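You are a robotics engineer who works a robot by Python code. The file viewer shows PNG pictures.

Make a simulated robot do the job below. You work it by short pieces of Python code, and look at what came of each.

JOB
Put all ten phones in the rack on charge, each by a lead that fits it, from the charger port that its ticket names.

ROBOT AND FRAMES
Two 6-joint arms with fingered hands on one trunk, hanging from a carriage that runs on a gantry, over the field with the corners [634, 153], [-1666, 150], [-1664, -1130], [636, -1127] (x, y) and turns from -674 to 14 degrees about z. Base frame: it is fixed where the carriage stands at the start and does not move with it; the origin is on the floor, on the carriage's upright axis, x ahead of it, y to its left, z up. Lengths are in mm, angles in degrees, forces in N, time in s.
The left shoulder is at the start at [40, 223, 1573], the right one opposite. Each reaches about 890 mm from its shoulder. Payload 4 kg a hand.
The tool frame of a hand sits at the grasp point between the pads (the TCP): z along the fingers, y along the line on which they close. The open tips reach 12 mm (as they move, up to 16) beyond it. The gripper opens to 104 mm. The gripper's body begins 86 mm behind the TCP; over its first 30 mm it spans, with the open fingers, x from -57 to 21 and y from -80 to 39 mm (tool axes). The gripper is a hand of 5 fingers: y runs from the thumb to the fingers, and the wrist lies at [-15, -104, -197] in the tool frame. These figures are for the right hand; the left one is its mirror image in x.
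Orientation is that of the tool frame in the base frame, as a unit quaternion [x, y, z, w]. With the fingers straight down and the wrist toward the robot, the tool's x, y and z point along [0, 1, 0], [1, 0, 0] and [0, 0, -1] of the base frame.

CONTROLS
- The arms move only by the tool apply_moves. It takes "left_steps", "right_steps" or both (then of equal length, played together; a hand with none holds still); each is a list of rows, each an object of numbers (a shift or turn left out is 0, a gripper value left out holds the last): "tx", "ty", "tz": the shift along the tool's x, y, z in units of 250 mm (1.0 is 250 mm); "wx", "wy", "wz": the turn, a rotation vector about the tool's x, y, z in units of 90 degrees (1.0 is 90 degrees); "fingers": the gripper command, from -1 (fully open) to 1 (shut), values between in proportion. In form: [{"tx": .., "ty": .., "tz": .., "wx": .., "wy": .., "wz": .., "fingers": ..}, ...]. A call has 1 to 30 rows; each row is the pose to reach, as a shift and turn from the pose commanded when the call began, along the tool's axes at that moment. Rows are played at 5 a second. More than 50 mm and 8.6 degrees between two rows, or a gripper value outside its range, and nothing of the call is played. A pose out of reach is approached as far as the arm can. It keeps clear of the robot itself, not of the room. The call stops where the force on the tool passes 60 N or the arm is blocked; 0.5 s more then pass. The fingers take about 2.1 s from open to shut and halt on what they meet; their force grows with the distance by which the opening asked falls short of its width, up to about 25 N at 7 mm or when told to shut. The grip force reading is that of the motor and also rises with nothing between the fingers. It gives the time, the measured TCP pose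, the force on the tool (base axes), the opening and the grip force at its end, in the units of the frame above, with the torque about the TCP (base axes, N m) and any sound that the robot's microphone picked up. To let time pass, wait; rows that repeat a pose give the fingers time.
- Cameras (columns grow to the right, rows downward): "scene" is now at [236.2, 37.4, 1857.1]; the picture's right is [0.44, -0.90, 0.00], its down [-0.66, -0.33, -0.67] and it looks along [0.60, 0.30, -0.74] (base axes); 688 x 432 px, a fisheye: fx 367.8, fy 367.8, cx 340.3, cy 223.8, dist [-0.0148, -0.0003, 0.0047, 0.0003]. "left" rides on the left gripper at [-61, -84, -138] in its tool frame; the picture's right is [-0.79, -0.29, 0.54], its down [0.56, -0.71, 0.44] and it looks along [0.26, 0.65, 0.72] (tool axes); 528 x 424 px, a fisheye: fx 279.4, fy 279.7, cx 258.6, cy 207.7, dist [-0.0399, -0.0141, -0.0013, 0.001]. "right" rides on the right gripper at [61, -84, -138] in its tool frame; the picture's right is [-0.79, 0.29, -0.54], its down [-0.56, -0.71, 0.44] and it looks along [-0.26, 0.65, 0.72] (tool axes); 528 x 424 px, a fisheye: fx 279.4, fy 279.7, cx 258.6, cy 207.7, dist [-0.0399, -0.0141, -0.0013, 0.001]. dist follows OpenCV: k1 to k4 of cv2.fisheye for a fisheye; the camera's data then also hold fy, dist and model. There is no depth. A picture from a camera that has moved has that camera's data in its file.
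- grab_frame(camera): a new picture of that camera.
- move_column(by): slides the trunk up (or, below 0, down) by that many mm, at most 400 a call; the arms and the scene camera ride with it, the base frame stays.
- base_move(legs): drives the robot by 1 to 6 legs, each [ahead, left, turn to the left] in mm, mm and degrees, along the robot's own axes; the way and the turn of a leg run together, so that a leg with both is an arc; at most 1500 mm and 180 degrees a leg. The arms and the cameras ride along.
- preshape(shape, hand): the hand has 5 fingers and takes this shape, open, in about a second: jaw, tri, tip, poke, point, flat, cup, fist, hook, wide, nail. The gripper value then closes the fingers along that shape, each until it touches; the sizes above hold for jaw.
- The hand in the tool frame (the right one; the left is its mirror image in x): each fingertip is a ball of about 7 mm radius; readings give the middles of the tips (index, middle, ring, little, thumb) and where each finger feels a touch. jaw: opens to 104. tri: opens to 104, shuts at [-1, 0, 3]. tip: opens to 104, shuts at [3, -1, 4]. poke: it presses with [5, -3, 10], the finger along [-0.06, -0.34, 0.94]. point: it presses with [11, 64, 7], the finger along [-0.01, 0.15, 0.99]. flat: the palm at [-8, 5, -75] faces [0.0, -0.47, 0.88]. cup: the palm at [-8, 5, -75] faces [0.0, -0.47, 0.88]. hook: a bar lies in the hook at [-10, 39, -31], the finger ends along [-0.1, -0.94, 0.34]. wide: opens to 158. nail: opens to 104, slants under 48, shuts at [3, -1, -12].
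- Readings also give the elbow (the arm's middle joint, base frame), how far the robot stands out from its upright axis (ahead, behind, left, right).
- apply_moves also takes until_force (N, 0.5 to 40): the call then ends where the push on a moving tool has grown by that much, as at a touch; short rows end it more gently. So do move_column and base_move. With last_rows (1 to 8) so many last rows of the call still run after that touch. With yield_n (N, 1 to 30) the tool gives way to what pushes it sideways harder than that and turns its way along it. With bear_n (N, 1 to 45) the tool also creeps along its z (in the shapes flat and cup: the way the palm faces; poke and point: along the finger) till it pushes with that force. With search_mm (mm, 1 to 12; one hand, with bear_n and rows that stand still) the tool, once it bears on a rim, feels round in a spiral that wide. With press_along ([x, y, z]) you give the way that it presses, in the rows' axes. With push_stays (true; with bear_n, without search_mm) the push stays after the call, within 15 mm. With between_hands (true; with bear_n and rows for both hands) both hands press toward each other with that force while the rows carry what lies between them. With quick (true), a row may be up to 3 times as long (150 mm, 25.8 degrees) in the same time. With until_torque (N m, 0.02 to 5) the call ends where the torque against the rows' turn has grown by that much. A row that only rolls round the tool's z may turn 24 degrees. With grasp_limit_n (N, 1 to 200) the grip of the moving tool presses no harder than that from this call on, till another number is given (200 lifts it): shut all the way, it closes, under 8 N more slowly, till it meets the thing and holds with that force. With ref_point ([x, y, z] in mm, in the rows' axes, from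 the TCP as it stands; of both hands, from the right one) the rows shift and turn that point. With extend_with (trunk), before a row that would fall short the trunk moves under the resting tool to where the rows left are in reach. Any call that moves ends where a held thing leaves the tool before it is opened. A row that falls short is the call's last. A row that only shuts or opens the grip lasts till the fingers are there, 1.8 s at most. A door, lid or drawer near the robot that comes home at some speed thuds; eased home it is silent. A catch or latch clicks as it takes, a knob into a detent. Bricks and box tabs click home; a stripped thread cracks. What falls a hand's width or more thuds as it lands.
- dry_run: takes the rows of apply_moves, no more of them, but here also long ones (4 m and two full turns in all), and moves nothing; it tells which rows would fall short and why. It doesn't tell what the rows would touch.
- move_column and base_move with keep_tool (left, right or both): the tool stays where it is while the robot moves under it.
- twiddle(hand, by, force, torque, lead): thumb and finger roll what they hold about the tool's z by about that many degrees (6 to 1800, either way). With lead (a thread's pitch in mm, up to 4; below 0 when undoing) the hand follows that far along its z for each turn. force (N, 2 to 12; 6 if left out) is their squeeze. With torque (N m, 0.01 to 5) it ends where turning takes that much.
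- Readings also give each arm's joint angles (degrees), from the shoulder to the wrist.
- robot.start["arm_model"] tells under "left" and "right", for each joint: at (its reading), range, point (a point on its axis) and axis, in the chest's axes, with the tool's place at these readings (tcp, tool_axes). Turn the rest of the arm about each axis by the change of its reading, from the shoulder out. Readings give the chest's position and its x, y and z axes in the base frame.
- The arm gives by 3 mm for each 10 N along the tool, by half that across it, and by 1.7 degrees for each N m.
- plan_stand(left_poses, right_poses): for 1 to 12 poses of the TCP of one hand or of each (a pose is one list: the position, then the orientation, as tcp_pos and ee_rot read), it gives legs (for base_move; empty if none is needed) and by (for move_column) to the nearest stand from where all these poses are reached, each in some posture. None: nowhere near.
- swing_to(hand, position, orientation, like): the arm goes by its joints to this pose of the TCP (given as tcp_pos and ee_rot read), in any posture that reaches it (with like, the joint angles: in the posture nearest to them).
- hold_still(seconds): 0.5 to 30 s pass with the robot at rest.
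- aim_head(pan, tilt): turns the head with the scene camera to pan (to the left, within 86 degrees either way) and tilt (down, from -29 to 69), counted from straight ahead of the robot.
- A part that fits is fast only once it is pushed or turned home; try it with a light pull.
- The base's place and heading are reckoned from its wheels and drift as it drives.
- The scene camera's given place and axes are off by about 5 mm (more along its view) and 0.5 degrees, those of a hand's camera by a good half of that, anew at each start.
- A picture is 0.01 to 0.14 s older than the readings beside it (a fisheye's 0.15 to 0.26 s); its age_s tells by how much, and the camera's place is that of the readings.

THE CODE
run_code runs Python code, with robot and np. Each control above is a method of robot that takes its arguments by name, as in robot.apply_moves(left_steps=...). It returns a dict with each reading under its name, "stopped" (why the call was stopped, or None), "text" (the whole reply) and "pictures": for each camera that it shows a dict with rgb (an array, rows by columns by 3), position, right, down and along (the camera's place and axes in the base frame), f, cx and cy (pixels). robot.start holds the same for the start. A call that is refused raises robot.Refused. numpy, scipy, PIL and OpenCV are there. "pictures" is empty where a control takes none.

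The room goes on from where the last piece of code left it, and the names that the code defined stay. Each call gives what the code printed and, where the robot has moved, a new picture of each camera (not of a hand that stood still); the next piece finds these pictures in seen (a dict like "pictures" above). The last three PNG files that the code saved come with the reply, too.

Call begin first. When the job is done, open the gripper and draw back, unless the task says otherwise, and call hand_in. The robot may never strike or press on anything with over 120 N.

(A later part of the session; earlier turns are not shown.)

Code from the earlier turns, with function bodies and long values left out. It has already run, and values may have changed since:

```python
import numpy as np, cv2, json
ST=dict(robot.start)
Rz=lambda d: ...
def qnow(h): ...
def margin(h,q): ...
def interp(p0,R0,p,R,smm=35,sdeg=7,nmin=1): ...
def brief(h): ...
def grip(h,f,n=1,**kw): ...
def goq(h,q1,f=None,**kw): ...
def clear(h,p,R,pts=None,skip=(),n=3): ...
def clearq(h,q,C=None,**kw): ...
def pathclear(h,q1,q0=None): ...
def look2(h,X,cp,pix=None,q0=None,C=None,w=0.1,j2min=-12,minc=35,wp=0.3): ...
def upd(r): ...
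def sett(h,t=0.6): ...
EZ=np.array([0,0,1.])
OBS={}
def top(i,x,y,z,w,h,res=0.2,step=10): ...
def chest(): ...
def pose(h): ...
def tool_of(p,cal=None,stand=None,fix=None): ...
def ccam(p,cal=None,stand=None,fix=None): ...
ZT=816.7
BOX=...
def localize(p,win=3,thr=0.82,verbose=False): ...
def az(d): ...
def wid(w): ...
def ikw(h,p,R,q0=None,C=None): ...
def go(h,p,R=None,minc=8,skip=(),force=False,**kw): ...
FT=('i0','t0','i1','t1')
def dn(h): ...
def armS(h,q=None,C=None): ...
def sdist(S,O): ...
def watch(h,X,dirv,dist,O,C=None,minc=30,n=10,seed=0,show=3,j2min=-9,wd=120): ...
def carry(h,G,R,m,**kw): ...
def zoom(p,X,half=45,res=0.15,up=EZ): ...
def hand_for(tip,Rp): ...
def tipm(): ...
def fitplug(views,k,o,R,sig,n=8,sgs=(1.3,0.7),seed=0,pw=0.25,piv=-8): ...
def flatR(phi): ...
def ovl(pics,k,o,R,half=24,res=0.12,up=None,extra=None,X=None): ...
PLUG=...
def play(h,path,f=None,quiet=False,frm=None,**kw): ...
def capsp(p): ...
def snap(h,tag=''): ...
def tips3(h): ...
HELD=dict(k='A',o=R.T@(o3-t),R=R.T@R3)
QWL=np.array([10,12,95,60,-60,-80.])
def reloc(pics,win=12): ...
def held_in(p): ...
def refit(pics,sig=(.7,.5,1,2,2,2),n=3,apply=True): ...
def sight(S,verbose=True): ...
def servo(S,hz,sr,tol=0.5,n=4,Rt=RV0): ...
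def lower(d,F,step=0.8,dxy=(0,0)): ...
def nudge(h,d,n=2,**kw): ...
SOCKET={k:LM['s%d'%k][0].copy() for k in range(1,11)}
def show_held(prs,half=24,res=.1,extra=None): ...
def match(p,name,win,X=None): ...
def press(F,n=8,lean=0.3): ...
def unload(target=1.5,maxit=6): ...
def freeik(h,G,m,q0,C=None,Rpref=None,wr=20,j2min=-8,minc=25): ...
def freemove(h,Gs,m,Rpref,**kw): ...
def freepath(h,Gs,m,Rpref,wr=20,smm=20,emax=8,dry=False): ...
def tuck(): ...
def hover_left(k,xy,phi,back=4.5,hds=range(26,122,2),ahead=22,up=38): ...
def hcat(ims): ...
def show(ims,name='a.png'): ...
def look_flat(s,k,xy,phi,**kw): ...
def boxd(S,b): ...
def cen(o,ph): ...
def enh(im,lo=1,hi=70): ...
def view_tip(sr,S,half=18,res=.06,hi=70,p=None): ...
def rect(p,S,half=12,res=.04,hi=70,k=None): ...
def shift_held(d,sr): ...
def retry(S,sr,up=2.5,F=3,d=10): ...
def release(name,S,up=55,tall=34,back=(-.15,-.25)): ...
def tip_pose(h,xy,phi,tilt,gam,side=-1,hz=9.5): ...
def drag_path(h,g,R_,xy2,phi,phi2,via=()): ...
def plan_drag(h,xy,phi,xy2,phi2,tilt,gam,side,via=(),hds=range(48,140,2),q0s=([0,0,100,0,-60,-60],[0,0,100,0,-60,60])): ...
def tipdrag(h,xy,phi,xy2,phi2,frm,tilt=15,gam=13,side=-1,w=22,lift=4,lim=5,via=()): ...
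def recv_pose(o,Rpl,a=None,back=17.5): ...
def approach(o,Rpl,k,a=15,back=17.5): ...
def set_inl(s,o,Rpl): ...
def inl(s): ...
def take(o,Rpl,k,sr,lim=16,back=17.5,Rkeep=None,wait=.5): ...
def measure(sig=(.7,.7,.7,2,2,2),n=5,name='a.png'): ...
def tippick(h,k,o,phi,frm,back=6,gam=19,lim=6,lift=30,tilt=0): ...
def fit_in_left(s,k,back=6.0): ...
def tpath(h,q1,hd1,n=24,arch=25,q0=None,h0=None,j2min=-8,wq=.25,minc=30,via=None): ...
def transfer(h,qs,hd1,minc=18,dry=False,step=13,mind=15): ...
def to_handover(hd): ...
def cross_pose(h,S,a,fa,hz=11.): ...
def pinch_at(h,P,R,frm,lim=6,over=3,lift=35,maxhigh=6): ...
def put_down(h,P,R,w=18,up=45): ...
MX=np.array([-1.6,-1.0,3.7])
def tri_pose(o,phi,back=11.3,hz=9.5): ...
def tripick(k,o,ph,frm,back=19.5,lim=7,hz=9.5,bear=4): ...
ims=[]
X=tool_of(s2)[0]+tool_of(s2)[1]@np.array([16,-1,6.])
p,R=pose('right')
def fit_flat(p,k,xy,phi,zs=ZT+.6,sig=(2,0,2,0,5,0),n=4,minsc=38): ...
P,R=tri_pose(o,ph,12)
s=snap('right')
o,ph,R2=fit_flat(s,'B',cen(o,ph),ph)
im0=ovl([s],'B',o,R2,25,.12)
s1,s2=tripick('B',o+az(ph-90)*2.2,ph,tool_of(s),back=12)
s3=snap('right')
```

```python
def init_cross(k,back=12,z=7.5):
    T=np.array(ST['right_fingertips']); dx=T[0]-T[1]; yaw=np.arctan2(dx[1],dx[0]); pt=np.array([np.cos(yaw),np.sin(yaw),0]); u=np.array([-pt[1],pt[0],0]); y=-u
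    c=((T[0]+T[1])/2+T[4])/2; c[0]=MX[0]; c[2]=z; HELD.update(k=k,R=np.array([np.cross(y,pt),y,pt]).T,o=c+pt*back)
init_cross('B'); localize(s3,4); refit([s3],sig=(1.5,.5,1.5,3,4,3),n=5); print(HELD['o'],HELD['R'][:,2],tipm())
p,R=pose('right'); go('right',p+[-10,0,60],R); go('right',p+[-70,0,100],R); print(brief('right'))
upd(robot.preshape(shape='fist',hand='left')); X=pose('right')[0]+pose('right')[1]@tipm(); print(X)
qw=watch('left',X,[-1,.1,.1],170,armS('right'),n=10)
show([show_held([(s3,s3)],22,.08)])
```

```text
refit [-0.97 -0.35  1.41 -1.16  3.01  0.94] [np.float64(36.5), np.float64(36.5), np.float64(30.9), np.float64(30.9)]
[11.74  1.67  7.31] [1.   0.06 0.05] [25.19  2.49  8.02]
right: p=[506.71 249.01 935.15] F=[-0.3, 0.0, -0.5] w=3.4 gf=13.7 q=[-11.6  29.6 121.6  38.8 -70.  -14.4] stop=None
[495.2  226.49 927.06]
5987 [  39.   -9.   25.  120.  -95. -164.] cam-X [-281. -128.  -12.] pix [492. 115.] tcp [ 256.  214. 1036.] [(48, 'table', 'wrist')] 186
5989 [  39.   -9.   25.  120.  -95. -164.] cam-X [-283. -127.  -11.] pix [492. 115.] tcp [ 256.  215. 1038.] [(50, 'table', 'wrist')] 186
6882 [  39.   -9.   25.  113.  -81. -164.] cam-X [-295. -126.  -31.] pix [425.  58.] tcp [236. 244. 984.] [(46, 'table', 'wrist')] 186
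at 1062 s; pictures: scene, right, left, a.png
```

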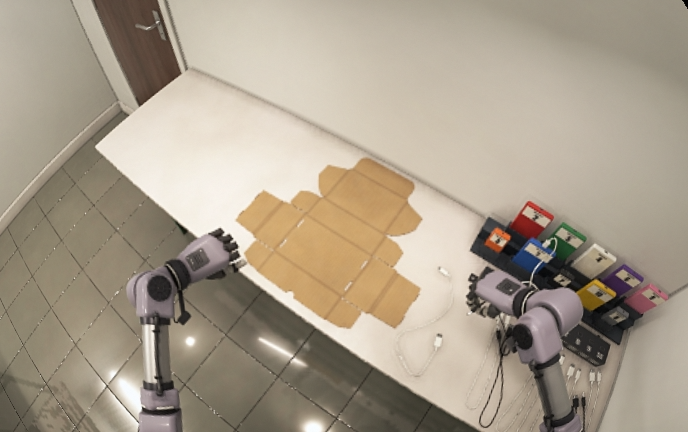

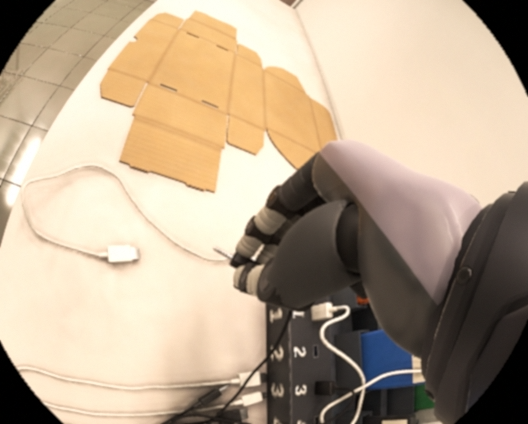

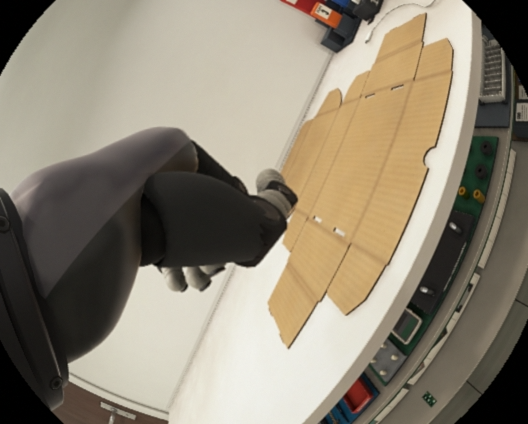

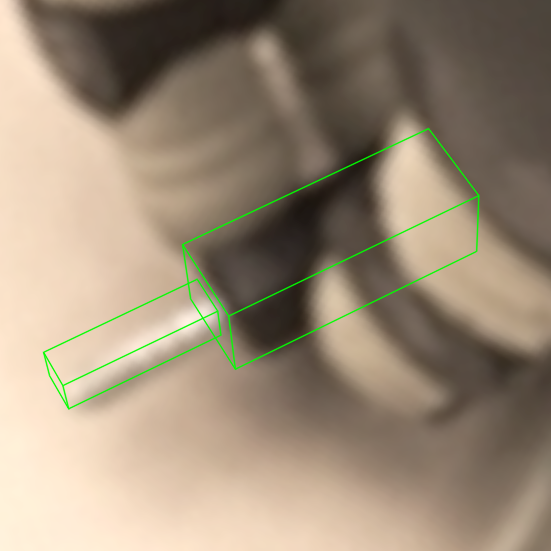

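```python
p,R=pose('right'); C=(chest()[0],Rz(106)); q1,e=ikw('right',p+[10,0,0],R,qnow('right'),C); print(np.round(q1),e)
O=armS('right',q1,C); qw=watch('left',X+[10,0,0],[-1,.15,.1],160,O,C=C,n=10)
```

```text
[ 13.  -9. 102.  20. -91. -49.] 0.008477658060461862
43 [  28.   -9.   44.  104. -107.   92.] cam-X [-168.   17.   17.] pix [252.  55.] tcp [ 468.  185. 1041.] [(31, 'table', 'wrist')] 39
270 [  40.   -9.   25.   58. -107.   59.] cam-X [-192.   21.   15.] pix [407. 187.] tcp [444. 137. 920.] [(28, 'table', 'i3')] 101
321 [  48.   -9.   25.   87.  -72. -143.] cam-X [-187.    4.   12.] pix [379.  66.] tcp [438. 354. 957.] [(81, 'A1', 'i0')] 39
at 1062 s; pictures: none, as the robot has not moved
```

```python
C=(chest()[0],Rz(108)); q1,e=ikw('right',p+[5,0,0],R,qnow('right'),C); transfer('right',tpath('right',q1,108,arch=0,n=12),108)
X=pose('right')[0]+pose('right')[1]@tipm(); qw=look2('left',X,X+[-190,5,15],pix=(385,75),q0=[48,-9,25,87,-72,-143],j2min=-9,wp=.6)
O=armS('right'); q0=qnow('left'); print(pathclear('left',qw),min(sdist(armS('left',q0+(qw-q0)*t),O).min() for t in np.linspace(0,1,12)))
if qw[2]>12 and pathclear('left',qw)[0]>25:
    goq('left',qw); sett('left',.6); sl=snap('left'); sr=snap('right'); reloc([sl,sr]); print(sl['fix'],sr['fix']); sl,sr=measure((1.5,1,1,3,3,3))
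```

```text
plan [[457, 247, 937], [556, 249, 937], [460, 246, 936], [559, 248, 936], [511, 249, 935]] (94, 'A1', 'l') 265 j2 -7
look left q [  54.   -9.   12.   94.  -79. -161.] tcp [433. 342. 985.] cam [309. 231. 940.] pix [386.  75.] [(101, 'ph3', 't0')]
(67, 'table', 't0') 27.43459921059518
goq off [  44.4   -9.6   32.5   90.6  -77.8 -150.4] [  54.   -9.   12.   94.  -79. -161.]
stand [-1.26 -1.02 -0.01] n [5, 3] rms 0.3
[ 0.23 -0.08  0.73 -0.04  0.22  0.05] [-0.19  0.01 -0.12 -0.01  0.02 -0.02]
 fit2 [-1.58  0.62 -1.08  1.01  6.24  0.7 ] [55.1 54.7 52.6 51.3]
 HELD [10.67  1.13  6.53] [0.98 0.07 0.16] [-0.16 -0.04  0.99] tip [23.96  2.14  8.7 ]
at 1072 s; pictures: scene, right, left, a.png
```

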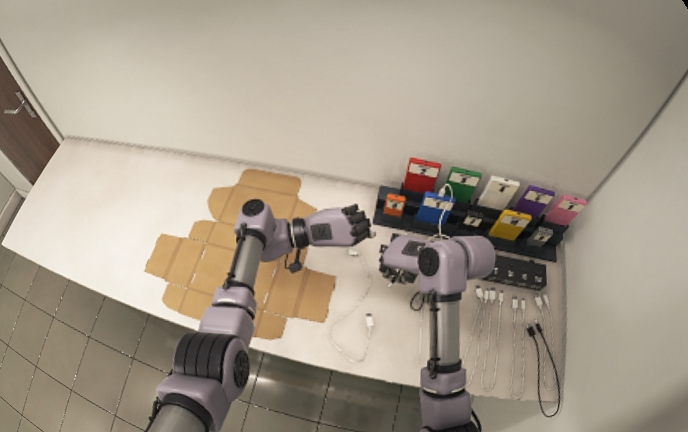

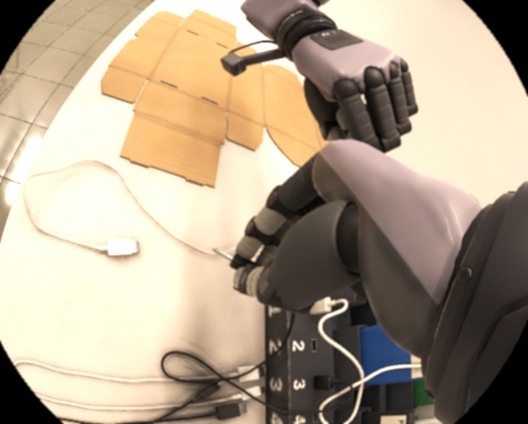

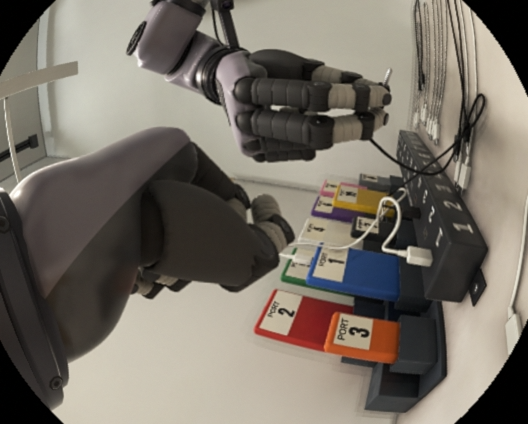

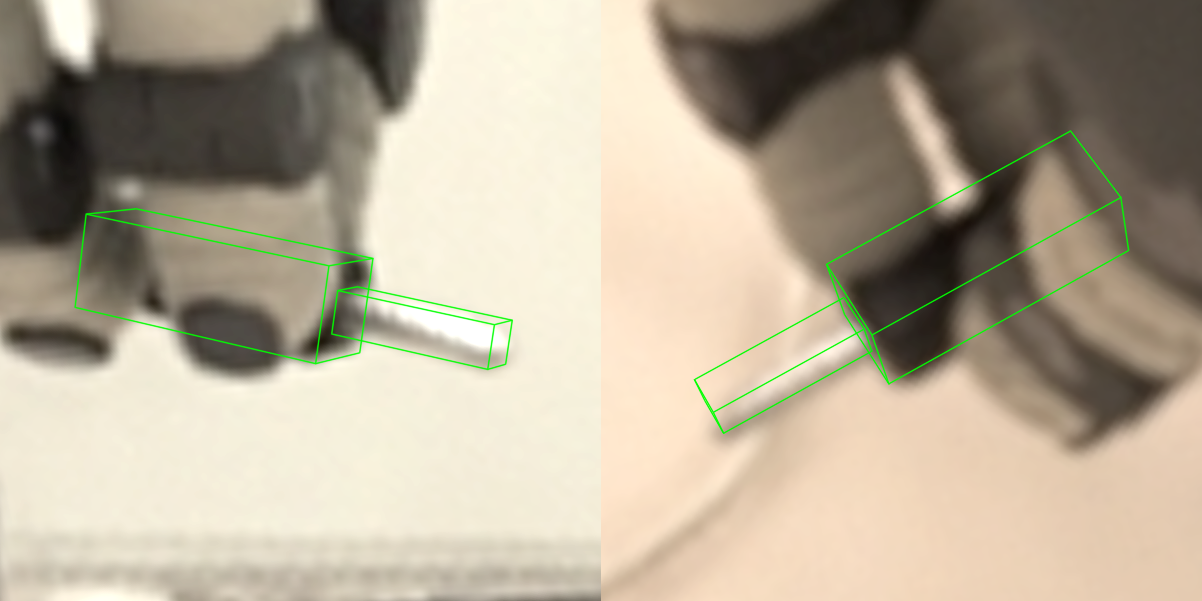

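```python
goq('left',QWL); S=SOCKET[3].copy()
def Rcross(fa): y=-az(fa+90); return np.array([np.cross(y,-EZ),y,-EZ]).T
def search_ins(S,fas,hds,q0s,own,top=8):
    out=[]
    for fa in fas:
        Rt=Rcross(fa); P,R=hand_for(S-[0,0,PLUG[HELD['k']]['shell'][2]*.7],Rt); P2=P+[0,0,45]-az(fa)*30
        for hd in hds:
            C=(chest()[0],Rz(hd))
            for q0 in q0s:
                q,e=ikw('right',P,R,q0,C)
                if e>1: continue
                q2,e2=ikw('right',P2,R,q,C); cl=[c for c in clearq('right',q,C,skip=FT,n=4) if c[1]!=own][0]
                if e2>1 or min(q[1],q2[1])<-8 or min(margin('right',q),margin('right',q2))<10 or min(abs(q[4]),abs(q2[4]))<15 or min(q[2],q2[2])<25: continue
                out.append((abs(q[1]-5)*.5+max(0,35-cl[0])+max(0,35-abs(q[4]))+max(0,45-q[2])*.5,fa,hd,np.round(q),cl))
    out.sort(key=lambda a:a[0]); [print('  ',int(x[0]),*x[1:]) for x in out[:top]]; return out
out=search_ins(S,range(30,100,10),range(112,146,4),[[15,6,51,-105,-51,32],[10,5,80,30,-30,-100]],'ph3')
```

```text
0 30 136 [ 18.   5.  54. -83. -62.  17.] (62, 'backrow', 'r')
   0 30 136 [ 18.   5.  54. -83. -62.  17.] (62, 'backrow', 'r')
   0 40 132 [ 15.   4.  59. -86. -50.  15.] (63, 'A1', 't2')
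   0 40 132 [ 15.   4.  59. -86. -50.  15.] (63, 'A1', 't2')
   0 50 132 [  9.   7.  67. -85. -40.  12.] (58, 'A1', 't2')
   0 50 132 [  9.   7.  67. -85. -39.  12.] (58, 'A1', 't2')
   0 50 128 [ 12.   3.  63. -90. -37.  13.] (58, 'A1', 't2')
   0 50 128 [ 12.   3.  63. -90. -37.  14.] (58, 'A1', 't2')
at 1075 s; pictures: scene, left
```

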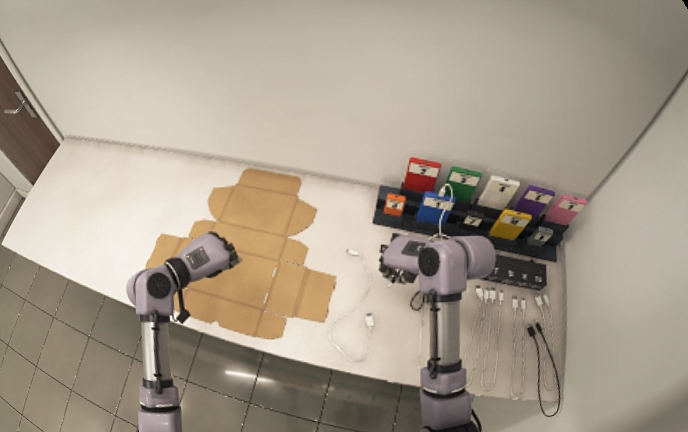

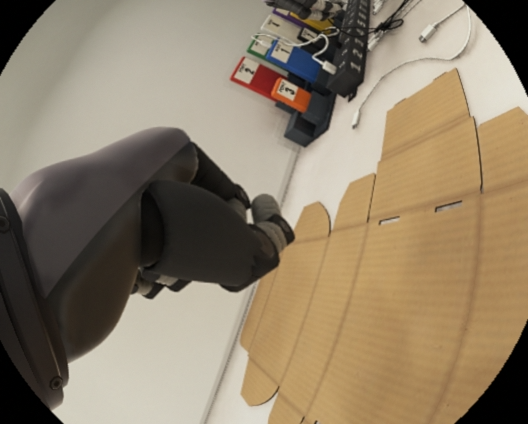

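```python
fa=50; Rt=Rcross(fa); P,R=hand_for(S+[0,0,50]-az(fa)*45,Rt); C=(chest()[0],Rz(130)); q1,e=ikw('right',P,R,[10,5,65,-87,-38,12],C); print(np.round(q1),e)
p,R0=pose('right'); go('right',p+[0,0,45],R0)
transfer('right',tpath('right',q1,130,arch=20),130); sett('right',.6); sr=snap('right'); reloc([sr]); print(sr['fix'],list(OBS.get(sr['id'],{})))
carry('right',S+[0,0,22],R,tipm(),minc=3); sr,e=sight(S); print(tips3('right'),list(OBS.get(sr['id'],{}))); refit([sr],apply=False)
show([show_held([(sr,sr)],34,.1,[S])])
```

```text
[  9.  -2.  79. -80. -42.  -5.] 0.004389290398881117
 plan [[557, 296, 1002], [448, 293, 1002], [540, 389, 1015], [414, 380, 1015], [450, 414, 1012]] (52, 'ph1', 'i0') 269 j2 -8
stand [-2.39 -1.16 -0.03] n [5] rms 0.58
[-0.06 -0.04 -0.4   0.15  0.23 -0.04] ['t3', 't1', 't7', 't5', 't4']
 tip-socket [-1.73  0.17 21.48] tilt [ 0.61  0.18 50.01]
([[6.2, 9.0, 3.3], [-9.7, 8.9, 3.6], [-1.6, -10.5, 4.3]], [[6.1, 5.7, 2.8], [-10.7, 4.3, 4.1], [-1.1, -5.3, 3.0]]) ['t3', 't1', 't7']
 refit [ 0.62  0.38 -0.03 -1.5   0.84 -0.75] [np.float64(32.8), np.float64(32.8), np.float64(32.8)]
at 1088 s; pictures: scene, right, left, a.png
```

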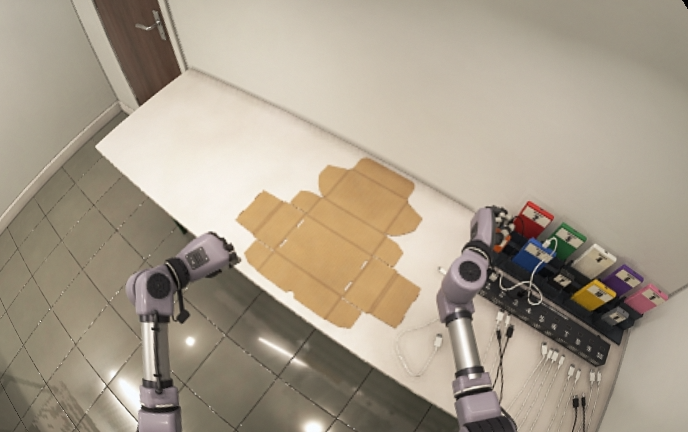

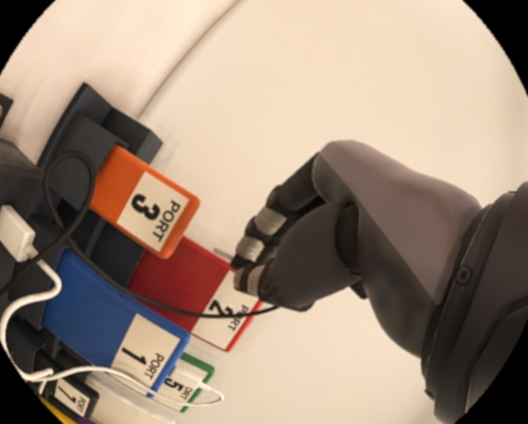

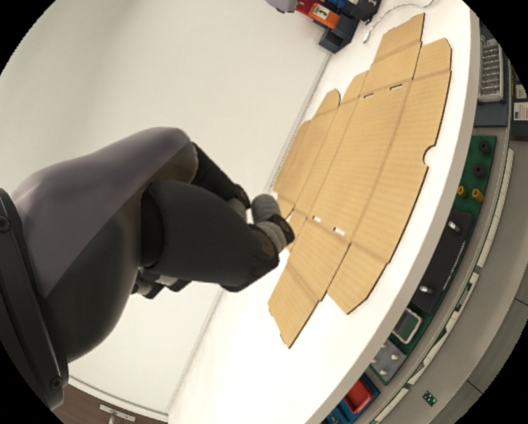

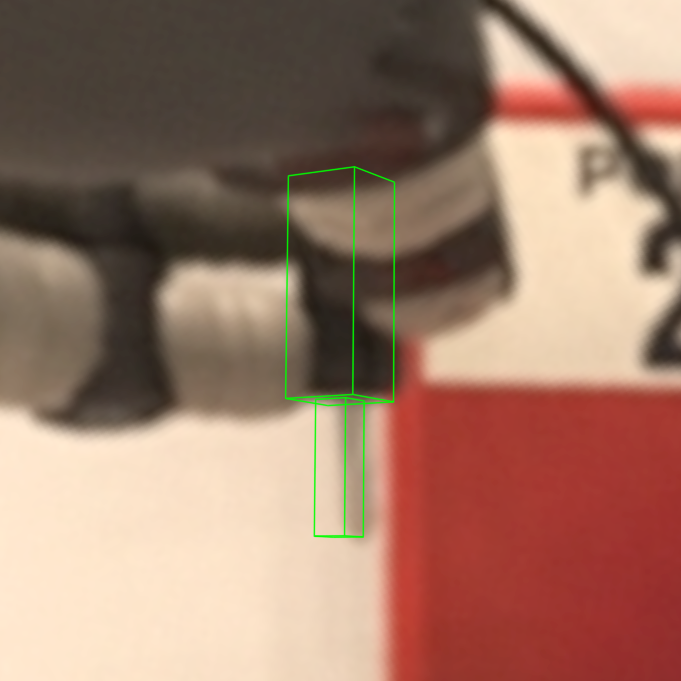

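```python
refit([sr]); sr=servo(S,3,sr,tol=.5,n=3,Rt=Rt); im0=show_held([(sr,sr)],24,.08,[S]); print(sr['fix'],list(OBS.get(sr['id'],{})))
lower(12,3); sr,e=sight(S); print(tips3('right')); show([im0,show_held([(sr,sr)],24,.08,[S])])
```

```text
refit [ 0.62  0.38 -0.03 -1.5   0.84 -0.75] [np.float64(32.8), np.float64(32.8), np.float64(32.8)]
 tip-socket [0.   0.44 4.22] tilt [-0.12 -0.14 50.12]
[ 0.56 -0.08 -0.17  0.01  0.19 -0.03] ['t3', 't1']
 lower [ 0.73 -0.04 -7.79] F [0.6, -0.3, 1.9] ['stopped in row 13 (right hand): the force on the tool changed by as much as was asked; the'] {}
 tip-socket [ 0.16  0.6  -3.92] tilt [-0.13 -0.22 50.1 ]
([[6.2, 9.0, 3.3], [-9.7, 8.9, 3.6], [0.1, -9.9, 3.3]], [[7.5, 4.9, 2.9], [-10.7, 4.1, 3.8], [0.9, -3.7, 3.1]])
at 1093 s; pictures: scene, right, a.png
```

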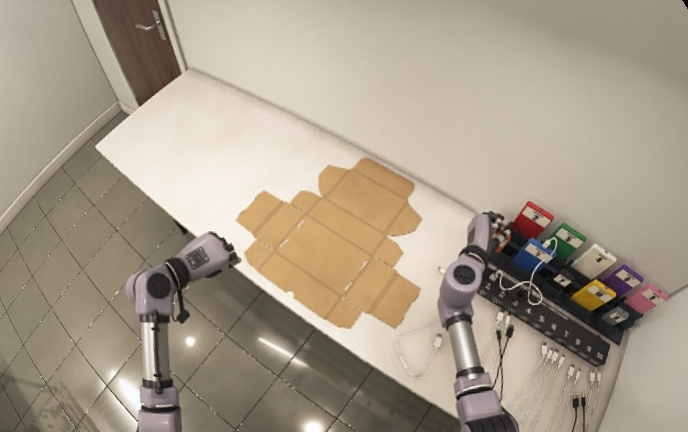

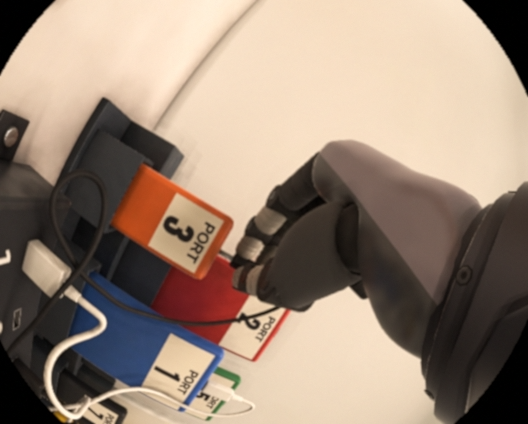

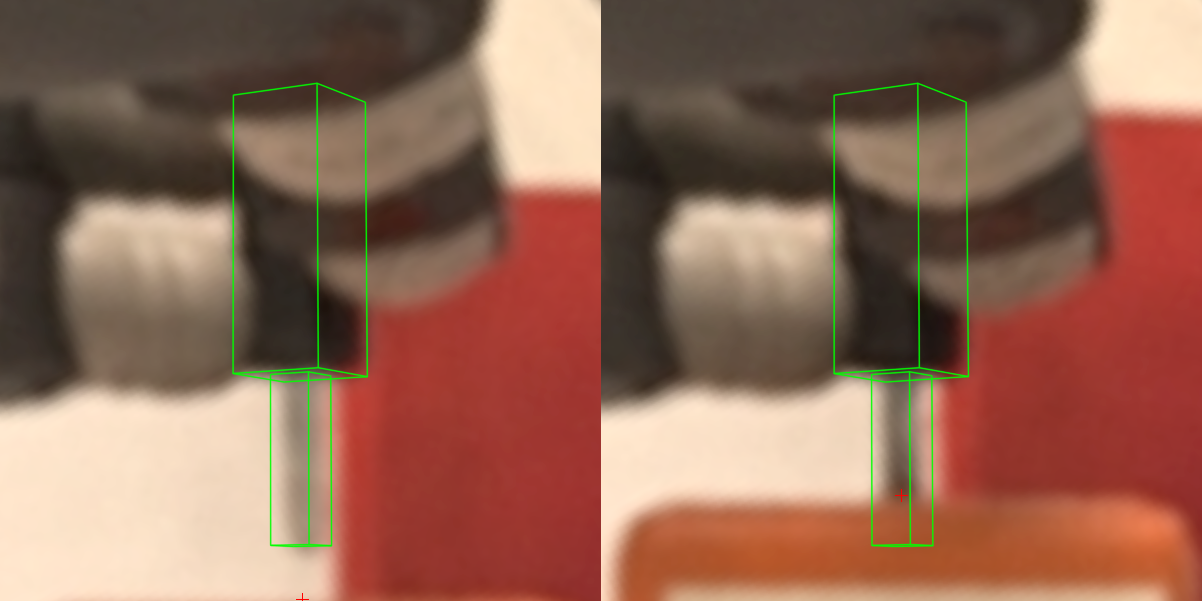

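```python
grip('right',1,2,grasp_limit_n=19); r=press(14,n=8,lean=0.); sr,e=sight(S); print(tips3('right'),ST['right_contact_force']); show([show_held([(sr,sr)],30,.08,[S])])
```

```text
press 14 [ -0.86   1.95 -10.09] F [-0.4, -0.3, 10.5] []
 tip-socket [  0.05   1.38 -12.98] tilt [ 0.07 -0.06 49.82]
([[6.0, 9.0, 3.0], [-10.4, 9.0, 2.9], [-0.7, -9.3, 2.7]], [[7.4, 5.3, 2.6], [-8.9, 3.9, 3.2], [-1.3, -4.4, 3.0]]) [-0.9, -1.2, 9.9]
at 1096 s; pictures: scene, right, a.png
```

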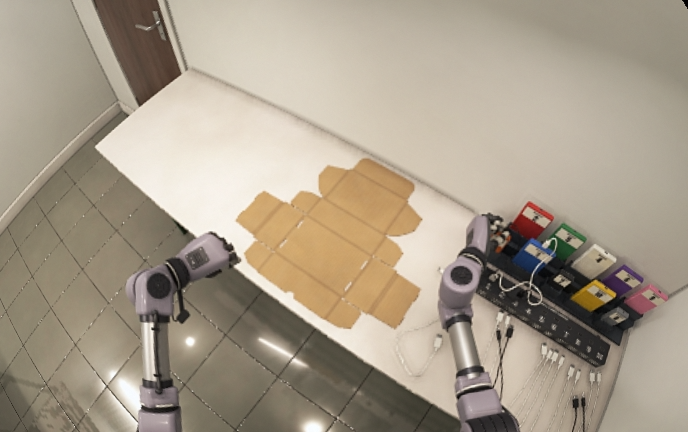

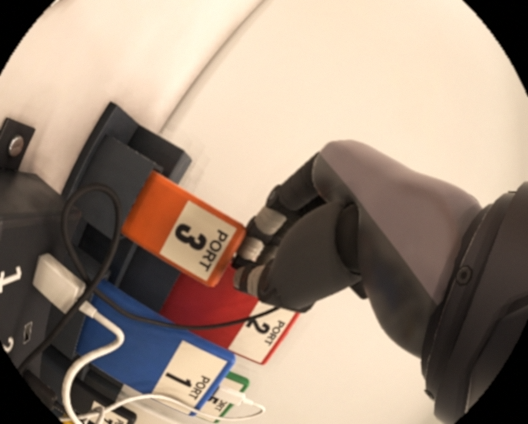

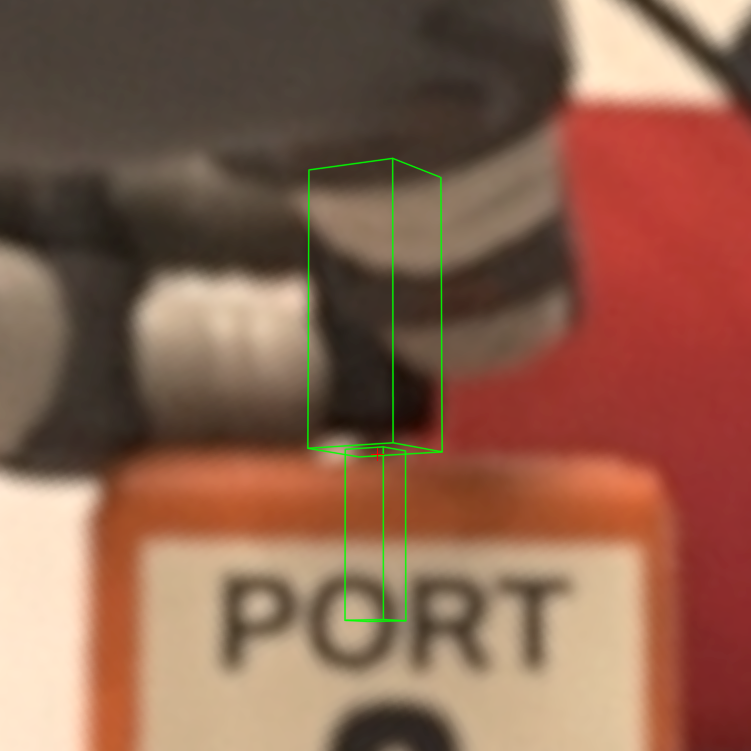

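```python
nudge('right',[0,0,2.5],n=1); print(sett('right',.5)['right_contact_force']); grip('right',wid(14),3); sr0,e=sight(S); o_,R_=held_in(sr0)
nudge('right',[0,0,6],n=2); grip('right',1,5,grasp_limit_n=16); sr,e=sight(S); print(tips3('right'),ST['right_contact_force']); t,R=tool_of(sr); HELD['o']=R.T@(np.r_[S[:2]+[0,.8],S[2]+2.3]-t); im0=show_held([(sr,sr)],26,.09,[S])
r=press(17,n=8,lean=0.); sr,e=sight(S); print(tips3('right'),ST['right_contact_force']); show([im0,show_held([(sr,sr)],26,.09,[S])])
```

```text
[-0.9, -0.4, 4.4]
 tip-socket [  2.12   1.06 -12.93] tilt [ 0.05 -0.42 49.6 ]
 tip-socket [ 0.15 -1.55 -9.64] tilt [-0.51  0.29 49.91]
([[5.4, 8.7, 3.6], [-10.3, 8.0, 4.4], [0.5, -9.9, 3.4]], [[7.1, 5.3, 4.5], [-9.5, 4.2, 3.5], [-0.7, -4.9, 3.0]]) [0.1, -0.1, 0.0]
 press 17 [-1.78  2.89 -3.4 ] F [0.7, -1.2, 16.2] []
 tip-socket [ -1.18   4.58 -15.16] tilt [ 0.28 -0.05 49.69]
([[6.0, 8.4, 2.6], [-10.3, 8.0, 4.4], [-3.4, -10.4, 2.9]], [[7.2, 5.6, 2.3], [-10.1, 3.2, 2.3], [-2.6, -6.2, 2.5]]) [0.2, -0.7, 15.4]
at 1105 s; pictures: scene, a.png
```

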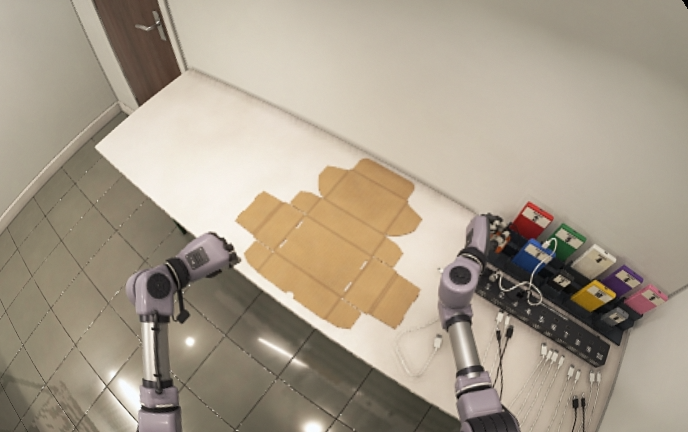

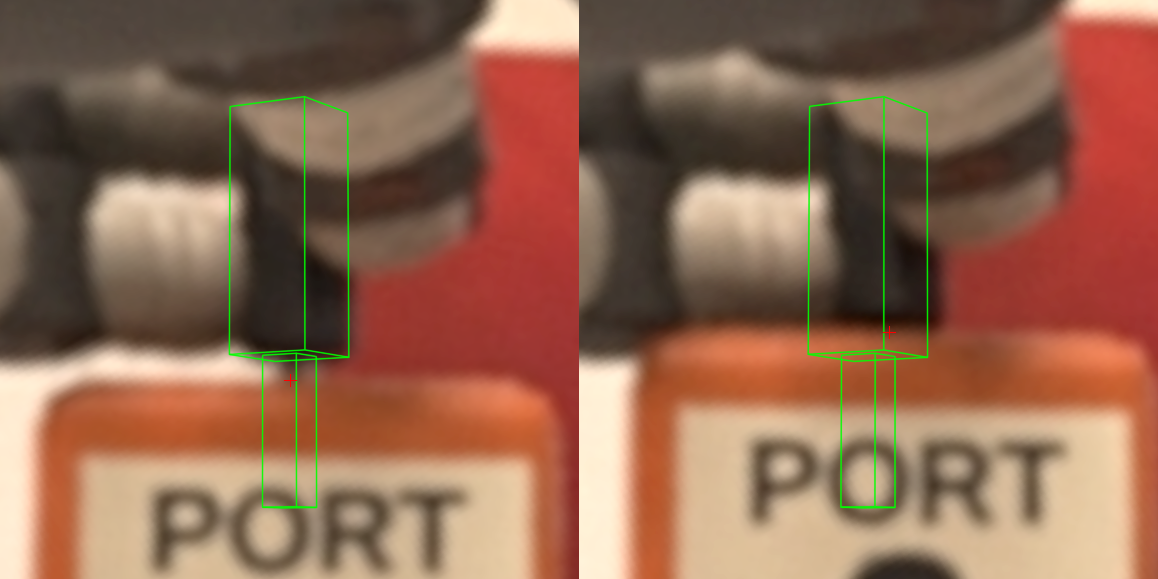

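```python
shift_held([.15,-2.35,1.56],sr)
nudge('right',[1.3,-2.2,5.5],n=2); print(sett('right',.5)['right_contact_force']); grip('right',wid(15),3); sr,e=sight(S)
sr=servo(S+[0,.3,0],-5.5,sr,tol=.7,n=3,Rt=Rt); im0=zoom(sr,S+[0,0,10],26,.09)[0]; print(ST['right_touch'])
grip('right',1,5,grasp_limit_n=16); sr,e=sight(S); print(tips3('right'),ST['right_contact_force']); im1=zoom(sr,S+[0,0,10],26,.09)[0]
r=press(17,n=8,lean=0.25); sr,e=sight(S); print(tips3('right'),ST['right_contact_force']); show([im0,im1,zoom(sr,S+[0,0,10],26,.09)[0]])
```

```text
[-1.3, 0.3, 5.9]
 tip-socket [  1.68   0.61 -12.78] tilt [ 0.54 -0.6  49.68]
 tip-socket [-0.46 -3.08 -9.12] tilt [-0.6   0.55 50.28]
 tip-socket [-0.21  0.25 -5.06] tilt [-0.26 -0.04 49.64]
None
 tip-socket [-0.25  0.34 -5.33] tilt [-0.25 -0.02 49.64]
([[6.1, 8.3, 3.9], [-9.6, 5.1, 3.5], [-0.5, -9.9, 2.4]], [[6.4, 4.4, 3.8], [-8.7, 1.8, 4.1], [0.2, -4.5, 3.0]]) [0.4, 0.0, 0.2]
 press 17 [-0.37  2.49 -3.5 ] F [-1.5, -0.8, 17.7] []
 tip-socket [-0.43  2.5  -7.96] tilt [ 0.62 -0.3  49.61]
([[5.5, 8.1, 3.8], [-9.6, 5.1, 3.5], [-2.2, -11.6, 2.6]], [[6.2, 3.9, 3.3], [-7.7, 2.7, 4.4], [-1.7, -5.9, 3.5]]) [-0.6, -0.9, 18.5]
at 1116 s; pictures: scene, right, a.png
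```

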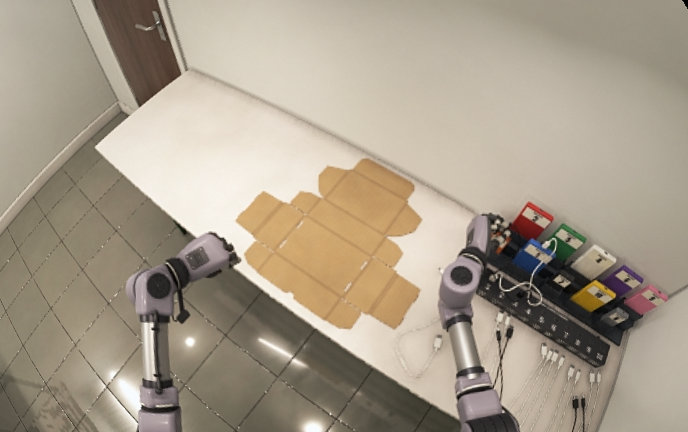

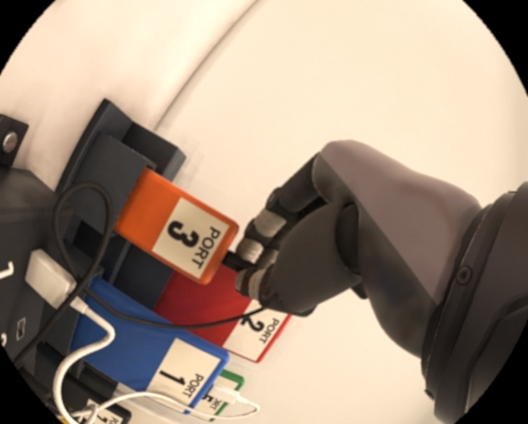

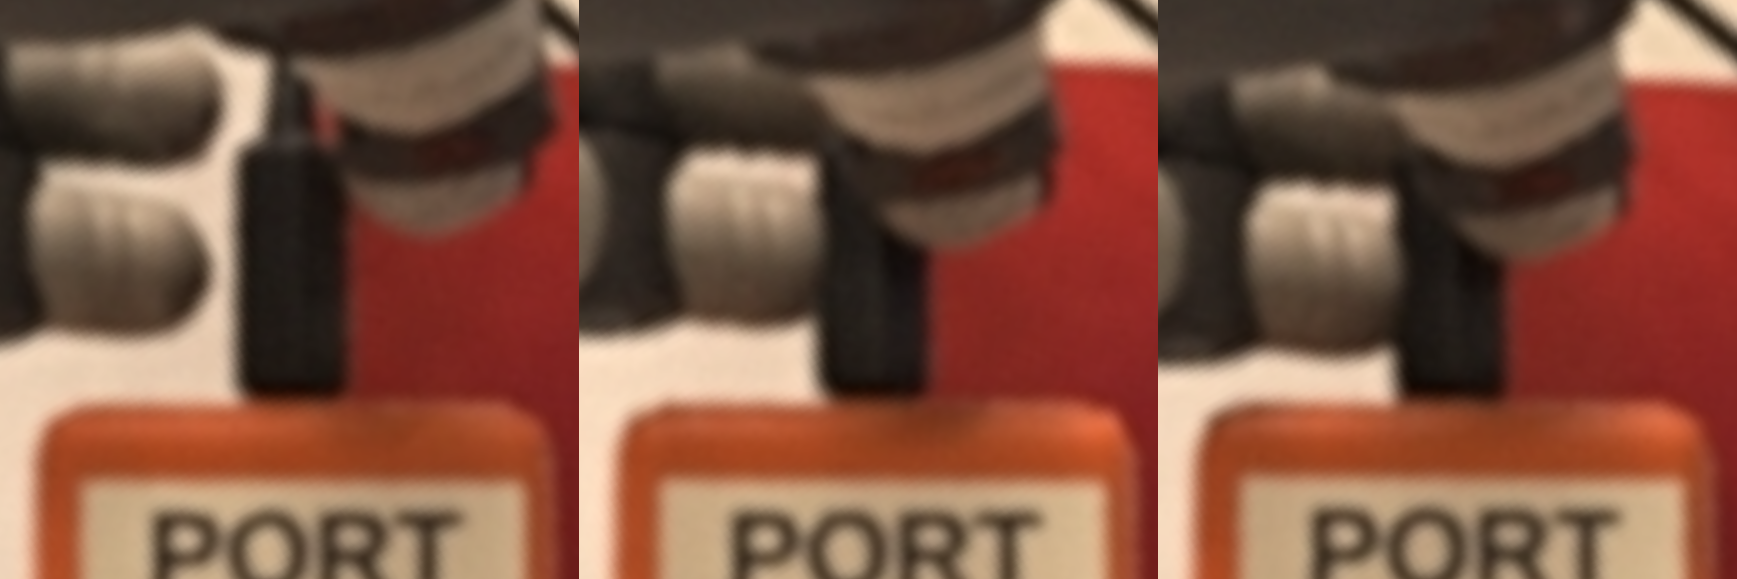

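```python
HEARD=[]
def upd(r):
    for h in('left','right'): 
        if h+'_tcp_pos' in r: ST[h+'_touch']=None
    for k,v in r.items():
        if k!='pictures': ST[k]=v
    if r.get('heard'): HEARD.append((r.get('time_s'),r['heard'])); print(' !! heard',r['heard'],'at',r.get('time_s'))
    return r
print('last sound stored:',ST.get('heard'))
grip('right',1,2,grasp_limit_n=22); r=press(24,n=6,lean=0.45); sr,e=sight(S); print(tips3('right'),ST['right_contact_force']); show([zoom(sr,S+[0,0,6],20,.06)[0]])
```

```text
last sound stored: snap
 press 24 [ 0.01  0.   -0.5 ] F [-2.8, -0.4, 25.5] []
 tip-socket [-0.53  2.48 -8.4 ] tilt [ 1.01 -0.43 49.75]
([[5.5, 8.1, 3.8], [-9.7, 6.5, 3.0], [-1.7, -9.9, 2.0]], [[5.8, 4.5, 3.7], [-7.1, 2.3, 4.8], [-2.9, -5.8, 2.8]]) [-2.7, -0.5, 25.7]
at 1119 s; pictures: scene, a.png
```

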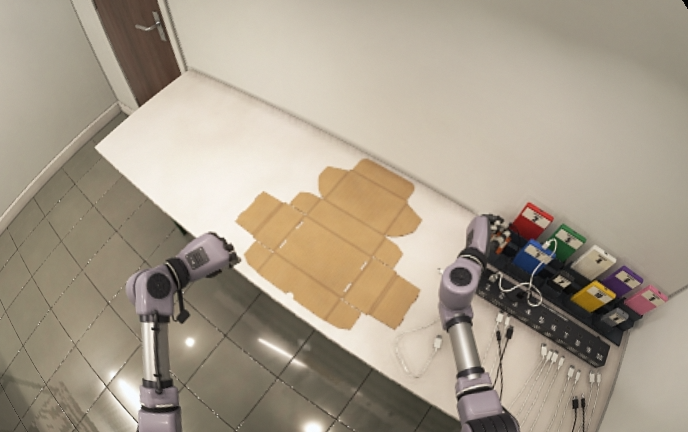

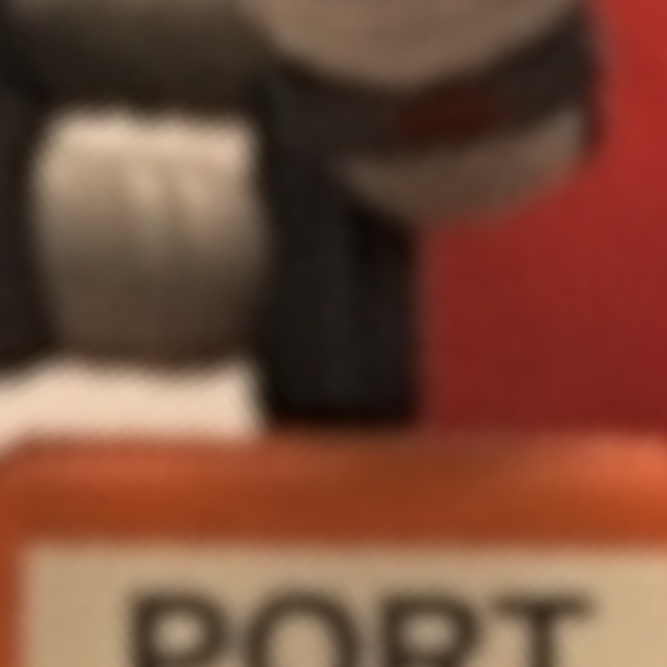

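```python
def unload(lean=.3,target=1.0,gain=.42,maxit=5):
    fw=chest()[1][:,0]
    for i in range(maxit):
        F=np.array(sett('right',.5)['right_contact_force'])
        if F[2]<target+1.3: break
        dz=min(8,(F[2]-target)*gain); nudge('right',np.array([0,0,dz])+fw*dz*lean,n=1)
    print(' unloaded',F,i); return F
unload(.3); grip('right',wid(20),3); sr,e=sight(S); p,R=pose('right')
play('right',[(p-az(fa)*d+[0,0,d*.25],R) for d in(6,15,28,42,55)],until_force=4); sett('right',.6); sr=snap('right'); localize(sr,3); print(brief('right'),ST['right_touch'])
BOX['B3']=[[S[0]-5,S[1]-5,S[2]],[S[0]+5,S[1]+5,S[2]+42]]
show([zoom(sr,S+[0,0,6],20,.06)[0],zoom(sr,S+[20,0,0],90,.27)[0]])
```

```text
unloaded [-1.6  0.7  2.6] 4
 tip-socket [-0.26  0.36 -6.78] tilt [-0.27  0.11 49.63]
right: p=[443.47 407.82 969.79] F=[1.0, -0.4, -0.7] w=20.3 gf=0.0 q=[  9.2  -2.1  70.9 -88.6 -41.6   7.8] stop=None None
at 1129 s; pictures: scene, right, a.png
```

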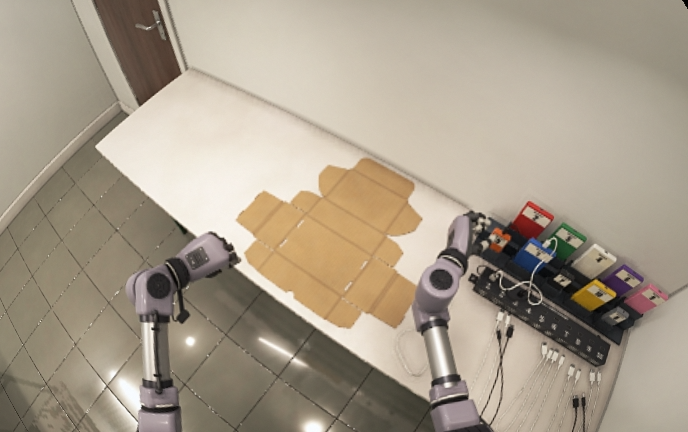

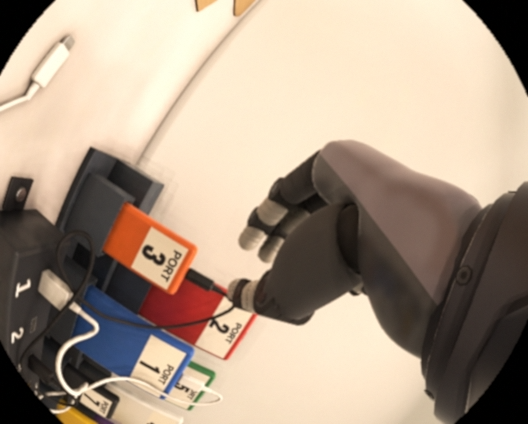

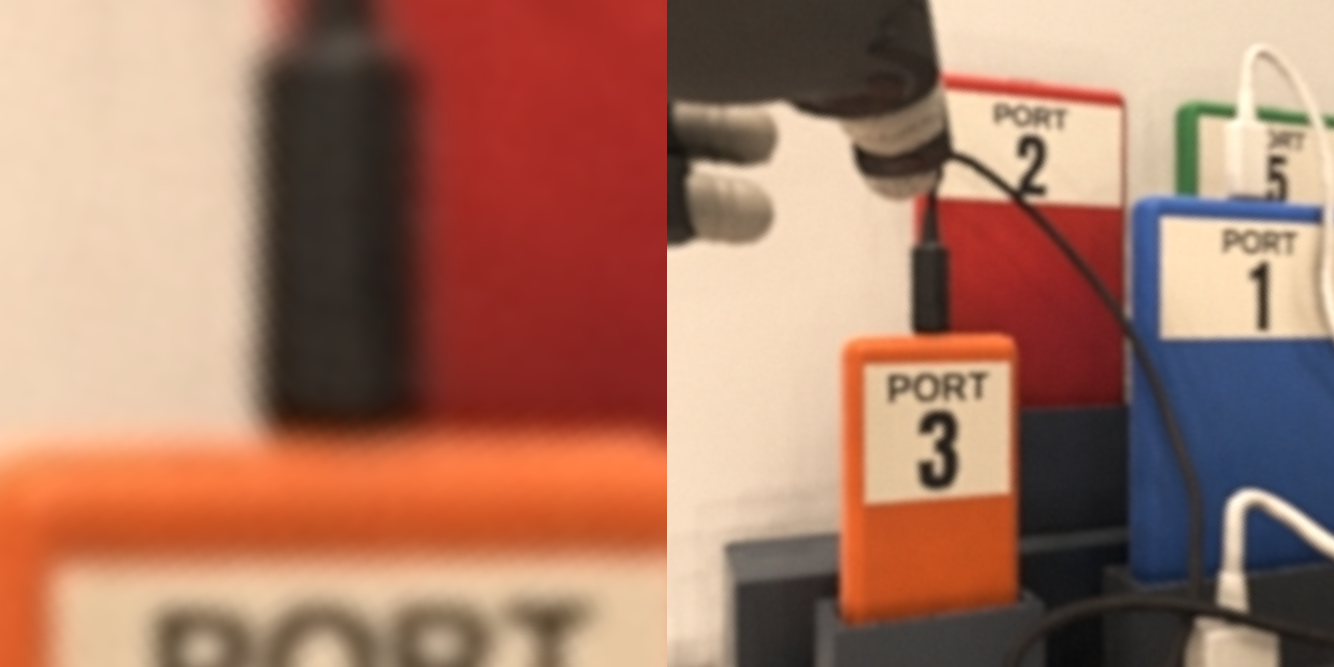

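```python
p,R=pose('right'); go('right',p+[-10,-70,40],R)
C=(chest()[0],Rz(106)); q=look2('right',[620,320,825],[600,200,1140],pix=(175,275),q0=[0,5,117,4,-87,10],C=C,j2min=-6)
transfer('right',tpath('right',q,106,arch=10),106); sett('right',.6); s=snap('right'); reloc([s]); sc=snap('scene')
show([top(s,600,270,ZT+4,420,320,.35,20)]); show([top(s,640,380,858.5,360,130,.3,20)],'b.png')
```

```text
look right q [  9.  -1. 114.  -5. -86.   9.] tcp [645. 289. 999.] cam [ 600.  200. 1140.] pix [175. 275.] [(114, 'C1', 'i2')]
 plan [[428, 330, 1014], [555, 335, 1014], [532, 307, 1009], [652, 292, 1009], [645, 289, 999]] (97, 'C1', 'i0') 298 j2 -12
stand [-0.87 -0.55  0.01] n [11] rms 0.41
at 1140 s; pictures: scene, right, left, a.png, b.png
```

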